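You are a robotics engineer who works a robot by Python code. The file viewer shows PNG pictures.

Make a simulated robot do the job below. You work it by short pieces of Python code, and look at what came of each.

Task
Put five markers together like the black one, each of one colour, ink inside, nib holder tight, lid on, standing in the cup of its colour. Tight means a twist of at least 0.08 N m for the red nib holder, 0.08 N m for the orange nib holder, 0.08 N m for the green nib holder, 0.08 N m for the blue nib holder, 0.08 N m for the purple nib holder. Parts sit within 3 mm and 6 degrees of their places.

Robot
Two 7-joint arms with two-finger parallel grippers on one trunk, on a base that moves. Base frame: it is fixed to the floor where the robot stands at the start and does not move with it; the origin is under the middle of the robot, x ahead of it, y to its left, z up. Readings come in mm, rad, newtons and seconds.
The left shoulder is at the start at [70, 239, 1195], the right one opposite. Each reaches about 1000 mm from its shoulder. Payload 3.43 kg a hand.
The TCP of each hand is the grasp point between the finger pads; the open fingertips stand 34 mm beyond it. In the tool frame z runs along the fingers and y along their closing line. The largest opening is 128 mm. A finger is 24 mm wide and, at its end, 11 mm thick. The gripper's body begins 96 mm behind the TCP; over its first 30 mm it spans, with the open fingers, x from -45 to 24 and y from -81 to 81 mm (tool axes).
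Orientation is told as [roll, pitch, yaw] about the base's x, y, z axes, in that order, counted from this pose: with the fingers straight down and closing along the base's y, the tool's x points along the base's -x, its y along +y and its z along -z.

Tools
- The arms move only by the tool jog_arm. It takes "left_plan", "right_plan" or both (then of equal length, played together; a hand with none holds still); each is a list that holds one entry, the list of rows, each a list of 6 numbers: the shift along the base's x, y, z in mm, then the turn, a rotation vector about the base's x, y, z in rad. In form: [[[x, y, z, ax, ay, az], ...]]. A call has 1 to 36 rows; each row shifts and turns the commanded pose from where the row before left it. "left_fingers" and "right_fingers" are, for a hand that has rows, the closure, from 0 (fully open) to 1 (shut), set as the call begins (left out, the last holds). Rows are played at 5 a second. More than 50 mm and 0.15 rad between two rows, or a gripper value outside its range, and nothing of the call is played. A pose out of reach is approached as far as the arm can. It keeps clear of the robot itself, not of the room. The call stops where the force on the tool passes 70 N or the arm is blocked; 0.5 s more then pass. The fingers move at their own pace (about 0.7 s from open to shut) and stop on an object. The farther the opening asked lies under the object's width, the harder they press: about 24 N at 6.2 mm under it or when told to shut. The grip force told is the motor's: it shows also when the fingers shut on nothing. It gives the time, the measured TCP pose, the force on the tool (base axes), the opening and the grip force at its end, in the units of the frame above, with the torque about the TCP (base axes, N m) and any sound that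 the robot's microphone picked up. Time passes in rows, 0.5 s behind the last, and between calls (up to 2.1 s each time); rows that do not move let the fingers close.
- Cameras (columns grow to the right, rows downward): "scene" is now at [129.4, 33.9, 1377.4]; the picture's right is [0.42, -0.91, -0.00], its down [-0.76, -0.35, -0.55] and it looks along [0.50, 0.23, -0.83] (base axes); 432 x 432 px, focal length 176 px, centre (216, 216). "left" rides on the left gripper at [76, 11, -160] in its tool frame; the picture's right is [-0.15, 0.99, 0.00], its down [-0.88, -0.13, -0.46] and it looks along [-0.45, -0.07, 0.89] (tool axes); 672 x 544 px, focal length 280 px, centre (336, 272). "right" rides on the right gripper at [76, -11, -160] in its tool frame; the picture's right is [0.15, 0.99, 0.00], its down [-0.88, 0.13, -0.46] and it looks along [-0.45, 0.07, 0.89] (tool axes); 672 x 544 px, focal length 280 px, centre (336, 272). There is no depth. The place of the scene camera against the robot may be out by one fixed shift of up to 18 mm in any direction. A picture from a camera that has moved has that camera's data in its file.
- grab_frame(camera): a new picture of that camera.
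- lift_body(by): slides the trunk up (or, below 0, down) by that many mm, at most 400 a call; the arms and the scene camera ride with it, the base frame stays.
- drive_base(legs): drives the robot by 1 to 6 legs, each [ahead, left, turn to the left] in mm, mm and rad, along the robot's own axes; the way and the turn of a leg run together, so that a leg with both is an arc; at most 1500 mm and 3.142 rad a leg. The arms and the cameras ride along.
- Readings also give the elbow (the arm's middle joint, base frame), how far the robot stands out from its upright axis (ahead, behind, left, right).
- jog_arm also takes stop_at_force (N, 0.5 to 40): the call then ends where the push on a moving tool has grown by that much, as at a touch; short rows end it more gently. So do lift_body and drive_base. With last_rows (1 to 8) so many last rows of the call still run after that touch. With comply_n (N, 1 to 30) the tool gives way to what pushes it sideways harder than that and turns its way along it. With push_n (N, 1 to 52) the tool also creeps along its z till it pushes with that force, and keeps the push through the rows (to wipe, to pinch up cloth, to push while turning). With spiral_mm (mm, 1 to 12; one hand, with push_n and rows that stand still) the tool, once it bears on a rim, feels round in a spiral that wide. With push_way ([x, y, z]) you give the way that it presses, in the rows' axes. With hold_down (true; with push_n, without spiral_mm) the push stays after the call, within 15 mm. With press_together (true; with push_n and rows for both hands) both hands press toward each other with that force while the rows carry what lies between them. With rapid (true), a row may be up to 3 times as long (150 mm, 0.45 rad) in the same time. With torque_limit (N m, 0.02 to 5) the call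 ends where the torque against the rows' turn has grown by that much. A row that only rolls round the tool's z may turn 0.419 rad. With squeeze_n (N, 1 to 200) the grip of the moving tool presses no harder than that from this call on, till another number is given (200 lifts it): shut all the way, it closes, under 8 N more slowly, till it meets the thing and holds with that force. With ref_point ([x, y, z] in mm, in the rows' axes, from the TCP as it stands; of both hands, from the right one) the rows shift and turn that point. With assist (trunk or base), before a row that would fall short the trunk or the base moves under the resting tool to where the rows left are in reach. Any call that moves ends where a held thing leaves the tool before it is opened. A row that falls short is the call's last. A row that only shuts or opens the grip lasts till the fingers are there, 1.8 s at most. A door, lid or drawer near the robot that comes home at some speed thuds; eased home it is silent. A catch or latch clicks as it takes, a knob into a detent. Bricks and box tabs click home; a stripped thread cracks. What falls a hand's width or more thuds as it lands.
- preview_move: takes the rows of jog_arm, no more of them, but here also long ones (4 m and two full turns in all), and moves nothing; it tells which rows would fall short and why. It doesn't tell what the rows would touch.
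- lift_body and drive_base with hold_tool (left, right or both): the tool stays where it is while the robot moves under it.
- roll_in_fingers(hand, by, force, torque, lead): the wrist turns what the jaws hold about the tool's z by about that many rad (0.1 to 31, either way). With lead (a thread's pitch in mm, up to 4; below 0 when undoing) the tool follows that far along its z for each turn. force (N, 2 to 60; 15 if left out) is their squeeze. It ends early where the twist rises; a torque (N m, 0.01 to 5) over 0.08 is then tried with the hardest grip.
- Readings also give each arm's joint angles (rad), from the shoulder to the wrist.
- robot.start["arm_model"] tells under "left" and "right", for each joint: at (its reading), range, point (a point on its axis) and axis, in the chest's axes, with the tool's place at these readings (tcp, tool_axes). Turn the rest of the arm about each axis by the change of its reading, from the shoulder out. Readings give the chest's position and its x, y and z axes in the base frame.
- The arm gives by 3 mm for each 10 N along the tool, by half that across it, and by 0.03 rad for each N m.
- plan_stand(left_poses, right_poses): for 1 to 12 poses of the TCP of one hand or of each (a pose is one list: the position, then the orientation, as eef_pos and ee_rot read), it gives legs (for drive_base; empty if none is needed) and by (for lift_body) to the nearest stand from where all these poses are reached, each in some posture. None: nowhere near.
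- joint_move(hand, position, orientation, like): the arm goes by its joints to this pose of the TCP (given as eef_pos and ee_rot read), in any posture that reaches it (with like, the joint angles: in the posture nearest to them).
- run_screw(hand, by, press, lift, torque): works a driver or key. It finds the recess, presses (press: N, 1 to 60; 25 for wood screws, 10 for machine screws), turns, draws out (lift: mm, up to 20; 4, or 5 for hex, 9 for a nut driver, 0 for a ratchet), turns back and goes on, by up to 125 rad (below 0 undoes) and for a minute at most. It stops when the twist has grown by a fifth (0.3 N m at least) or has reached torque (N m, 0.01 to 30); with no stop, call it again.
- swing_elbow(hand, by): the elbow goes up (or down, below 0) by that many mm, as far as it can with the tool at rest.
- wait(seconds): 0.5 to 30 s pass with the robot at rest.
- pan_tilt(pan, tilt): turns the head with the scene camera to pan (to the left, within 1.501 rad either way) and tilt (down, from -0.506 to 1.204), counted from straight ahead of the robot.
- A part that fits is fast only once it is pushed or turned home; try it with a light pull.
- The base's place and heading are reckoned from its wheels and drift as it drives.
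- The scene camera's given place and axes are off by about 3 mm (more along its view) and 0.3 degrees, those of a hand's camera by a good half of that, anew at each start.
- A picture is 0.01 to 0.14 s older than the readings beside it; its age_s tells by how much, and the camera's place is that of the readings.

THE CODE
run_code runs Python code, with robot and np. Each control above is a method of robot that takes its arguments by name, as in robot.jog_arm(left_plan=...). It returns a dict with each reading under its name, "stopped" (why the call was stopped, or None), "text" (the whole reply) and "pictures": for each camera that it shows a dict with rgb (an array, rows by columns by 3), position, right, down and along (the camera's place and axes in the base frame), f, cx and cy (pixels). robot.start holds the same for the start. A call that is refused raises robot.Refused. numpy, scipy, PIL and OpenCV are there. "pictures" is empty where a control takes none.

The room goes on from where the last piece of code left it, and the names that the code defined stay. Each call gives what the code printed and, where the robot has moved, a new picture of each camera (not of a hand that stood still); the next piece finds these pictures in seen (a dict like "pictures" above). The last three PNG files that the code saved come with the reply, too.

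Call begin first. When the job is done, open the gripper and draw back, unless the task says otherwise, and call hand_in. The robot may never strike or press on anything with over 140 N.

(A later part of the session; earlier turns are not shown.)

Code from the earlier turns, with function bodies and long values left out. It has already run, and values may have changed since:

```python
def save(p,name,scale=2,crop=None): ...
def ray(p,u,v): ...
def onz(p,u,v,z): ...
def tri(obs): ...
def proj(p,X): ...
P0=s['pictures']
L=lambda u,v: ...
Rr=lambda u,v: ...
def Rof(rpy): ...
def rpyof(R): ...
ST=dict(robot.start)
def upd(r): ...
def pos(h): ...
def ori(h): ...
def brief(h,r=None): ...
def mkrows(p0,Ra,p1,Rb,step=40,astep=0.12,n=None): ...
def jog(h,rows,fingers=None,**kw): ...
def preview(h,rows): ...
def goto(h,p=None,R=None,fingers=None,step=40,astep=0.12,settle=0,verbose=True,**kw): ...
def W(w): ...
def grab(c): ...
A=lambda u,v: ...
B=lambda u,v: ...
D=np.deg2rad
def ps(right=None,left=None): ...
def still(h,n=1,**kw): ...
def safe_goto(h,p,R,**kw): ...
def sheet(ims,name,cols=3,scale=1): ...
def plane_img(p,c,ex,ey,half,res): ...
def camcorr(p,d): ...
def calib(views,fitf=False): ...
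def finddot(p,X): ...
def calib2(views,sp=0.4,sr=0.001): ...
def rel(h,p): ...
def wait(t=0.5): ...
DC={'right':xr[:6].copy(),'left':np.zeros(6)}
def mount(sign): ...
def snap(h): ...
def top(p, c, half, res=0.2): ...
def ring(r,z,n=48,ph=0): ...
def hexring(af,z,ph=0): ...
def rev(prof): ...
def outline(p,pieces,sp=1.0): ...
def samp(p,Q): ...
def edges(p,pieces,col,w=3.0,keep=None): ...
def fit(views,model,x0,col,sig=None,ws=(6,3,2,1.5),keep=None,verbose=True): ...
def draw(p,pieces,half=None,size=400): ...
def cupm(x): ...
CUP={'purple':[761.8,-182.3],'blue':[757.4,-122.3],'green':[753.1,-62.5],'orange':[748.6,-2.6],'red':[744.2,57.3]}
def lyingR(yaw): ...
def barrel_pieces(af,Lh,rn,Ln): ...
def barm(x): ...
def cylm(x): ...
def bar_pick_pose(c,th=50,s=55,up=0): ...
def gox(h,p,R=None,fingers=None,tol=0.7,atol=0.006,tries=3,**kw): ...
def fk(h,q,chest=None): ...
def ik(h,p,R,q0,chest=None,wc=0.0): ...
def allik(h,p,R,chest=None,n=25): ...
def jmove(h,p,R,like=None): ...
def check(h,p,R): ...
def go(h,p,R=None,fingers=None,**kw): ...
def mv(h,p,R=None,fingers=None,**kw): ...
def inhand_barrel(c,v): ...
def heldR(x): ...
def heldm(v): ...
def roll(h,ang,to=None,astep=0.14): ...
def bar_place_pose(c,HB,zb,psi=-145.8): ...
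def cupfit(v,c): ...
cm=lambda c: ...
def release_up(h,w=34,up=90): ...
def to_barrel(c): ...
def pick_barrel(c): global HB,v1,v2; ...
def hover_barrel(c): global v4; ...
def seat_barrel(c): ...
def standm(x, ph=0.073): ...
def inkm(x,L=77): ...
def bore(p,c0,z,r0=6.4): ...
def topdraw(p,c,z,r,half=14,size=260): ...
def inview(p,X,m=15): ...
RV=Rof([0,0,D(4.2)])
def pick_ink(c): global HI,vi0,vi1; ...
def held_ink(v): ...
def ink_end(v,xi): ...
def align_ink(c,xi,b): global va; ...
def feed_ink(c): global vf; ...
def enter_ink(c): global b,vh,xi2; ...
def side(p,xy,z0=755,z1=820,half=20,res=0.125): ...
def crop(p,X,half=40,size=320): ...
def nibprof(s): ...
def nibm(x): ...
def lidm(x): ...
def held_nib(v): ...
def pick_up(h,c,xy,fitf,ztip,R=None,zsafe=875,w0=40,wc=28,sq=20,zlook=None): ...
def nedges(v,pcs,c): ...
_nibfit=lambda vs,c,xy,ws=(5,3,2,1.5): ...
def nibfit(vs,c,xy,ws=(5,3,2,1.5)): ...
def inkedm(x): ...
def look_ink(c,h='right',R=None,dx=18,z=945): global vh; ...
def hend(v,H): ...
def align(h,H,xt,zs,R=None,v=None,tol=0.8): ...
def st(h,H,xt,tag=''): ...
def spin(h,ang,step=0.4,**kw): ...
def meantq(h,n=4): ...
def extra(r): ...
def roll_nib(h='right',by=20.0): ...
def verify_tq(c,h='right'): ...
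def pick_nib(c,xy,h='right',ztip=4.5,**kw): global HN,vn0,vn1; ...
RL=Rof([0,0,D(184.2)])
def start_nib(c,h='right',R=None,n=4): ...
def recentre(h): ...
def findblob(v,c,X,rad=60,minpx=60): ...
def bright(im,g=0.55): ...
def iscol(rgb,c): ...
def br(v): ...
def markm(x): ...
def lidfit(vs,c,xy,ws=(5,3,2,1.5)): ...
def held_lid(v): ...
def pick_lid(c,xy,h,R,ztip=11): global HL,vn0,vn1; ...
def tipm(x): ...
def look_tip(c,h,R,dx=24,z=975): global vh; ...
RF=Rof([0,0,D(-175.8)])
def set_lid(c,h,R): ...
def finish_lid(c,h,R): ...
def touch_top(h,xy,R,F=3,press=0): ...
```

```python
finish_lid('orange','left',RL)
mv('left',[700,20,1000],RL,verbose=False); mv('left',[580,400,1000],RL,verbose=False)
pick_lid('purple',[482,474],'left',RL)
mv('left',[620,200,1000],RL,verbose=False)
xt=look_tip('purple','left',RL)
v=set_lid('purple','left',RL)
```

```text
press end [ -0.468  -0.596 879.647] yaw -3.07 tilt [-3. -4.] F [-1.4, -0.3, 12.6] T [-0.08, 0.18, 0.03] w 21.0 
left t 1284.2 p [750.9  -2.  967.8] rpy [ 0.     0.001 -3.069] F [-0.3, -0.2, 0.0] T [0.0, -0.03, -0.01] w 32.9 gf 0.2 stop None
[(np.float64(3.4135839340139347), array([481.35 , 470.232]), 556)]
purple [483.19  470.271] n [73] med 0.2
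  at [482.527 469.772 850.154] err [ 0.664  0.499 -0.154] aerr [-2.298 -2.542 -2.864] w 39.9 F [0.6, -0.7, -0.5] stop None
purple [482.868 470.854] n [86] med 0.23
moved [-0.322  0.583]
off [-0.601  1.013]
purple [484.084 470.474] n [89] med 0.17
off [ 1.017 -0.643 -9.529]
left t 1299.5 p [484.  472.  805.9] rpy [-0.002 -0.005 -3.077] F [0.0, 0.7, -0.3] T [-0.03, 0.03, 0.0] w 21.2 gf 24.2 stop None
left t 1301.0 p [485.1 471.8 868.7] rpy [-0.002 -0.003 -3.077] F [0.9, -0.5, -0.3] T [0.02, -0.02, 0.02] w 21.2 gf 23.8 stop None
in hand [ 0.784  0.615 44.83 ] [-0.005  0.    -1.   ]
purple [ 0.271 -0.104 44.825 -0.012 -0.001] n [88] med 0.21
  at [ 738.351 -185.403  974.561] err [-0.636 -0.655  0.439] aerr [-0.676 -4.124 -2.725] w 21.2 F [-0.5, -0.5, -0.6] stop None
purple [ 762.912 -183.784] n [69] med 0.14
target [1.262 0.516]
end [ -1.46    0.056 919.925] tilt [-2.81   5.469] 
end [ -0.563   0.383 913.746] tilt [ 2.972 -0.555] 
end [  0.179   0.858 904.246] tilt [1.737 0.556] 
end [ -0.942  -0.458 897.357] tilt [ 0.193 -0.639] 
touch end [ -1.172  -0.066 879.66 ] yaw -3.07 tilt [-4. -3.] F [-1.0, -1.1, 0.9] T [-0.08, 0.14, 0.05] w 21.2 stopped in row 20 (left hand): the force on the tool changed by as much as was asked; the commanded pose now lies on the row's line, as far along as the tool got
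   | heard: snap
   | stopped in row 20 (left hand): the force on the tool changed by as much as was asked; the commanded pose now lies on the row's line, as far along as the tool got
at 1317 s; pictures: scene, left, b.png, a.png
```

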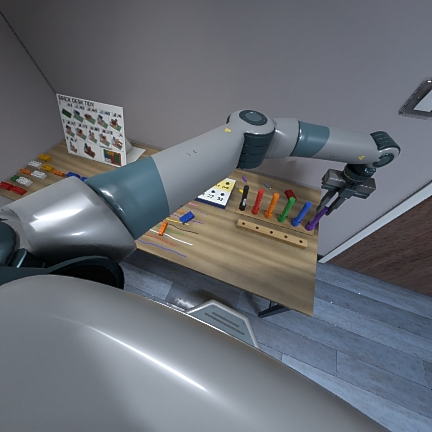

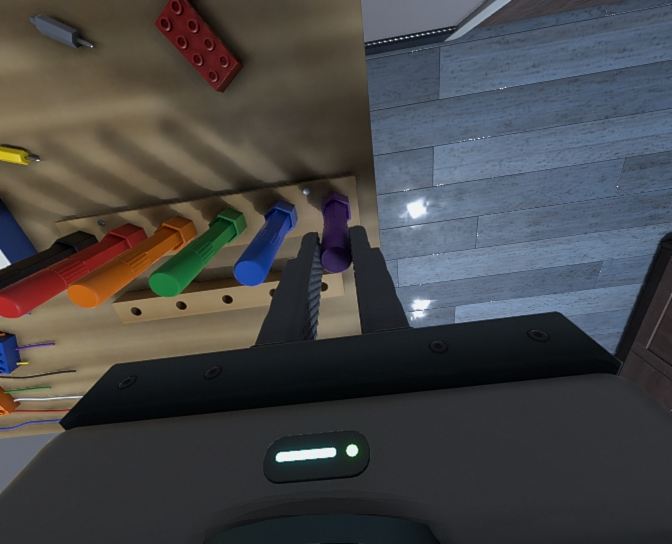

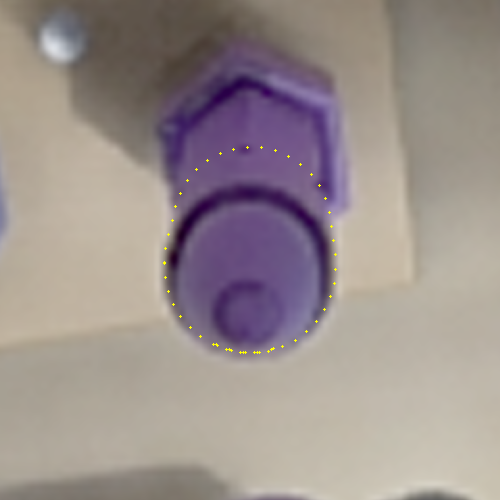

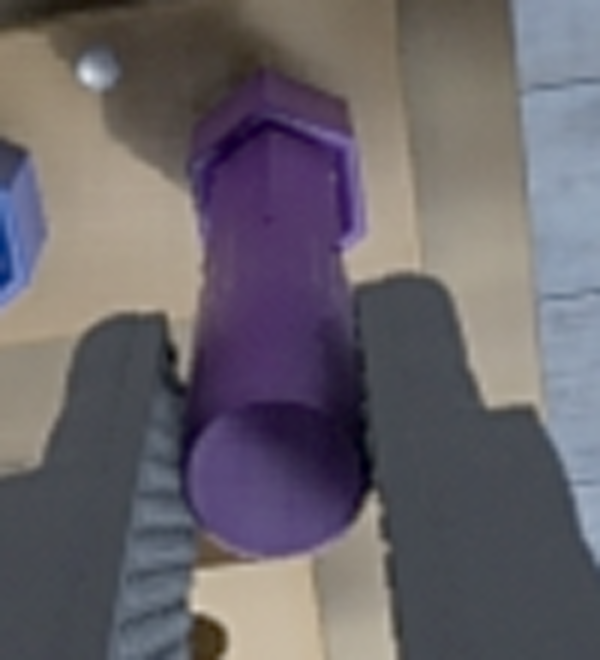

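```python
finish_lid('purple','left',RL)
for c in ['purple','blue','green','orange','red']:
    print(c,'top',round(touch_top('left',CUP[c],RL,press=0 if c=='blue' else 16),1))
print('black top',round(touch_top('left',[739.7,115.1],RL),1))
mv('left',[720,130,1020],RL,verbose=False); mv('left',[520,520,1100],Rof(D([0,0,120])),0.0,verbose=False)
```

```text
press end [ -1.65   -0.234 878.597] yaw -3.07 tilt [-2. -4.] F [-1.7, 0.3, 11.7] T [-0.02, 0.13, 0.0] w 21.2 
left t 1322.5 p [ 763.9 -182.6  965.5] rpy [-0.003  0.001 -3.067] F [0.0, -0.1, 0.1] T [0.03, -0.02, 0.01] w 33.3 gf 0.0 stop None
  pressed [-0.1, 0.7, 14.4] 917.4892382260578
purple top 917.7
blue top 917.0
  pressed [-0.5, -0.6, 15.3] 916.9171494766188
green top 917.5
  pressed [-0.1, 0.6, 16.3] 916.7483239531722
orange top 917.9
  pressed [0.6, 1.6, 16.0] 917.0834052443876
red top 917.0
black top 917.6
at 1368 s; pictures: scene, left
```

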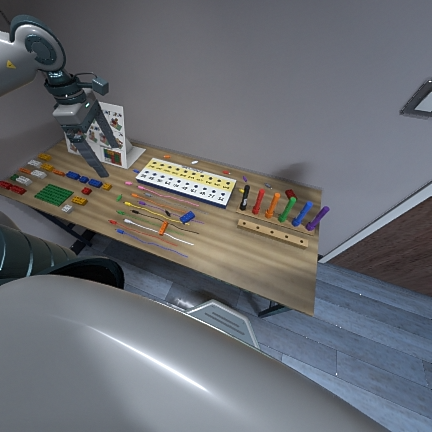

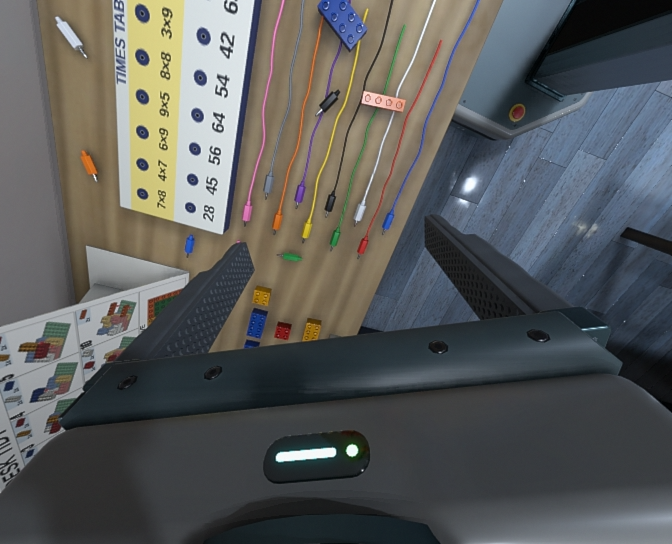

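```python
mv('right',[600,-200,1020],Rof(D([0,0,-40])),0.0,verbose=False)
mv('right',[590,-40,960],Rof([0,D(-25),D(4.2)]),verbose=False)
mv('right',[600,-40,900],Rof([0,D(-35),D(4.2)]),settle=1,verbose=False); f1=snap('right')
save(np.ascontiguousarray(bright(f1['rgb'],0.75)[::-1,::-1]),'a.png',3.2,(110,210,560,470))
mv('right',[590,-60,1000],Rof([0,D(-10),D(4.2)]),verbose=False)
mv('right',[520,-330,1100],RV,verbose=False)
mv('left',[677,206,1098],Rof([0,0,D(10)]),settle=1,verbose=False); f2=snap('left')
p0=camcorr(P0['left'],DC['left'])
def ortho(p,dy=0): return plane_img(p,[700,250+dy,770],[0,-1,0],[-1,0,0],480,1.0)[0][180:800]
sheet([ortho(p0),ortho(f2,-2)],'b.png',2)
mv('left',[520,450,1150],Rof([0,0,D(60)]),verbose=False); brief('left'); brief('right')
```

```text
left t 1384.9 p [ 518.   451.2 1151.5] rpy [-0.005 -0.006  1.047] F [-0.4, 0.0, -0.4] T [-0.01, 0.05, -0.04] w 128.1 gf 0.0 stop None
right t 1384.9 p [ 519.5 -328.6 1097.4] rpy [ 0.001 -0.003  0.072] F [-0.3, 0.3, 0.7] T [0.0, 0.01, -0.02] w 127.9 gf 0.0 stop None
at 1385 s; pictures: scene, right, left, a.png, b.png
```

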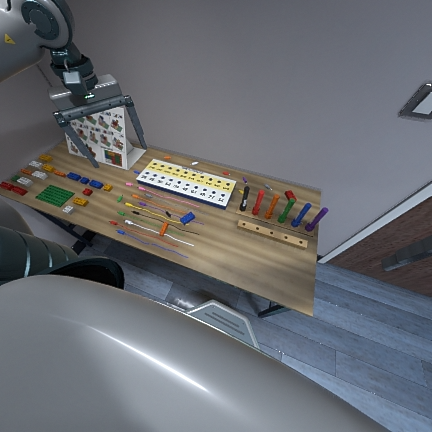

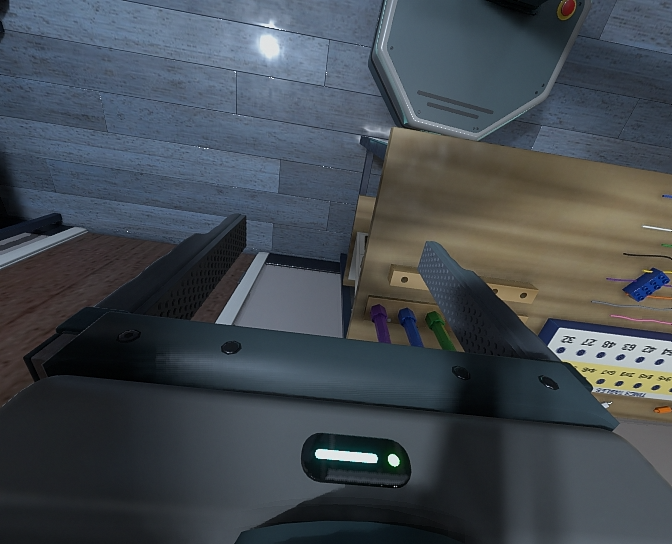

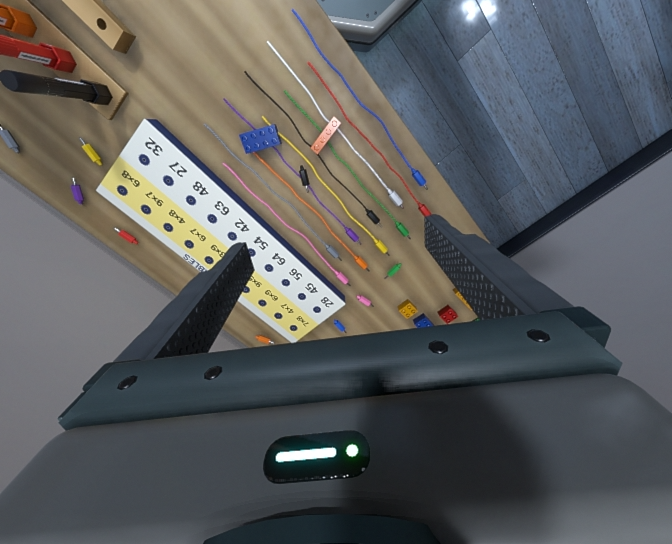

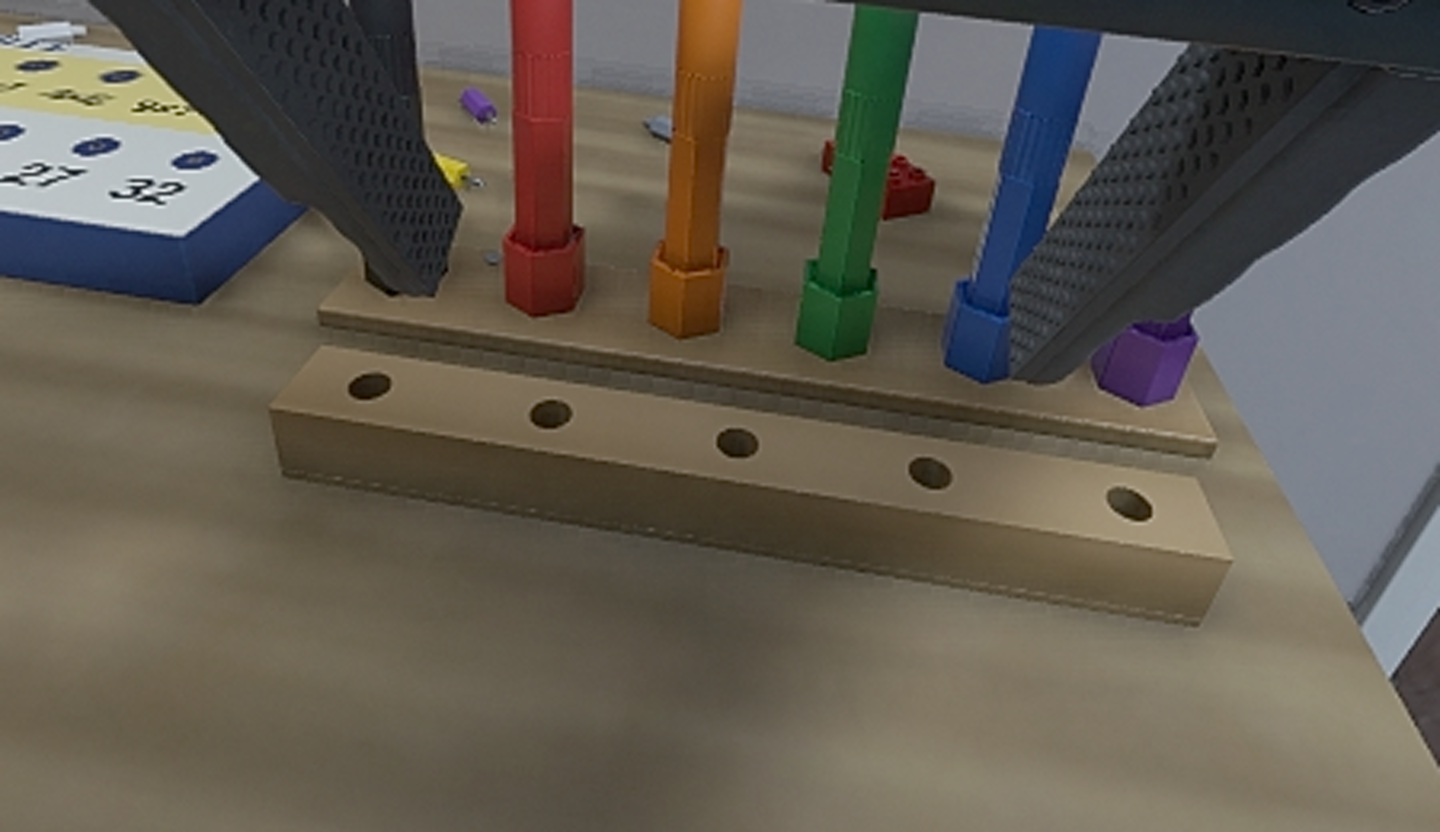

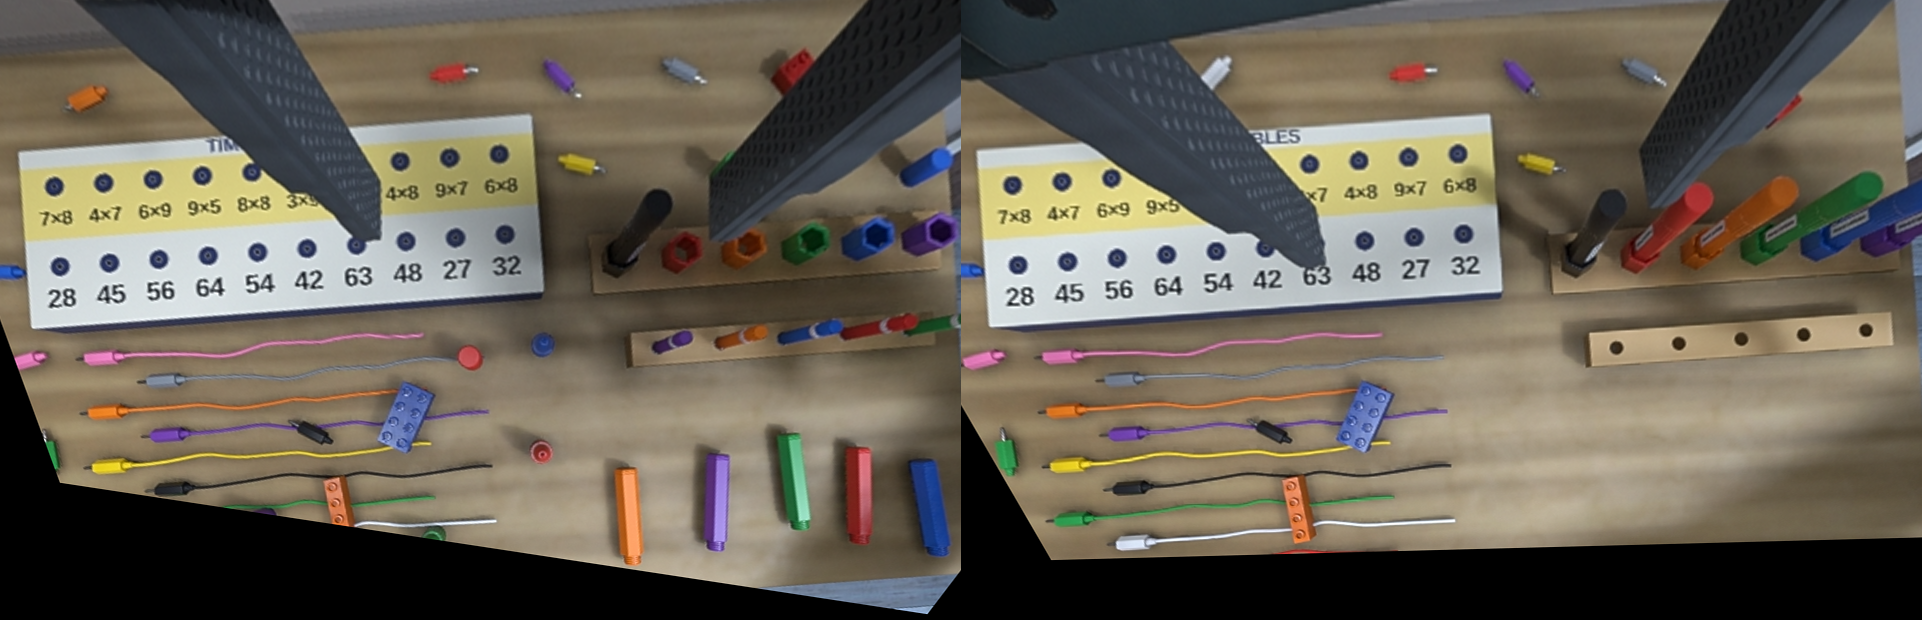

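Request:
hand_in()

```text
Handed in.
```

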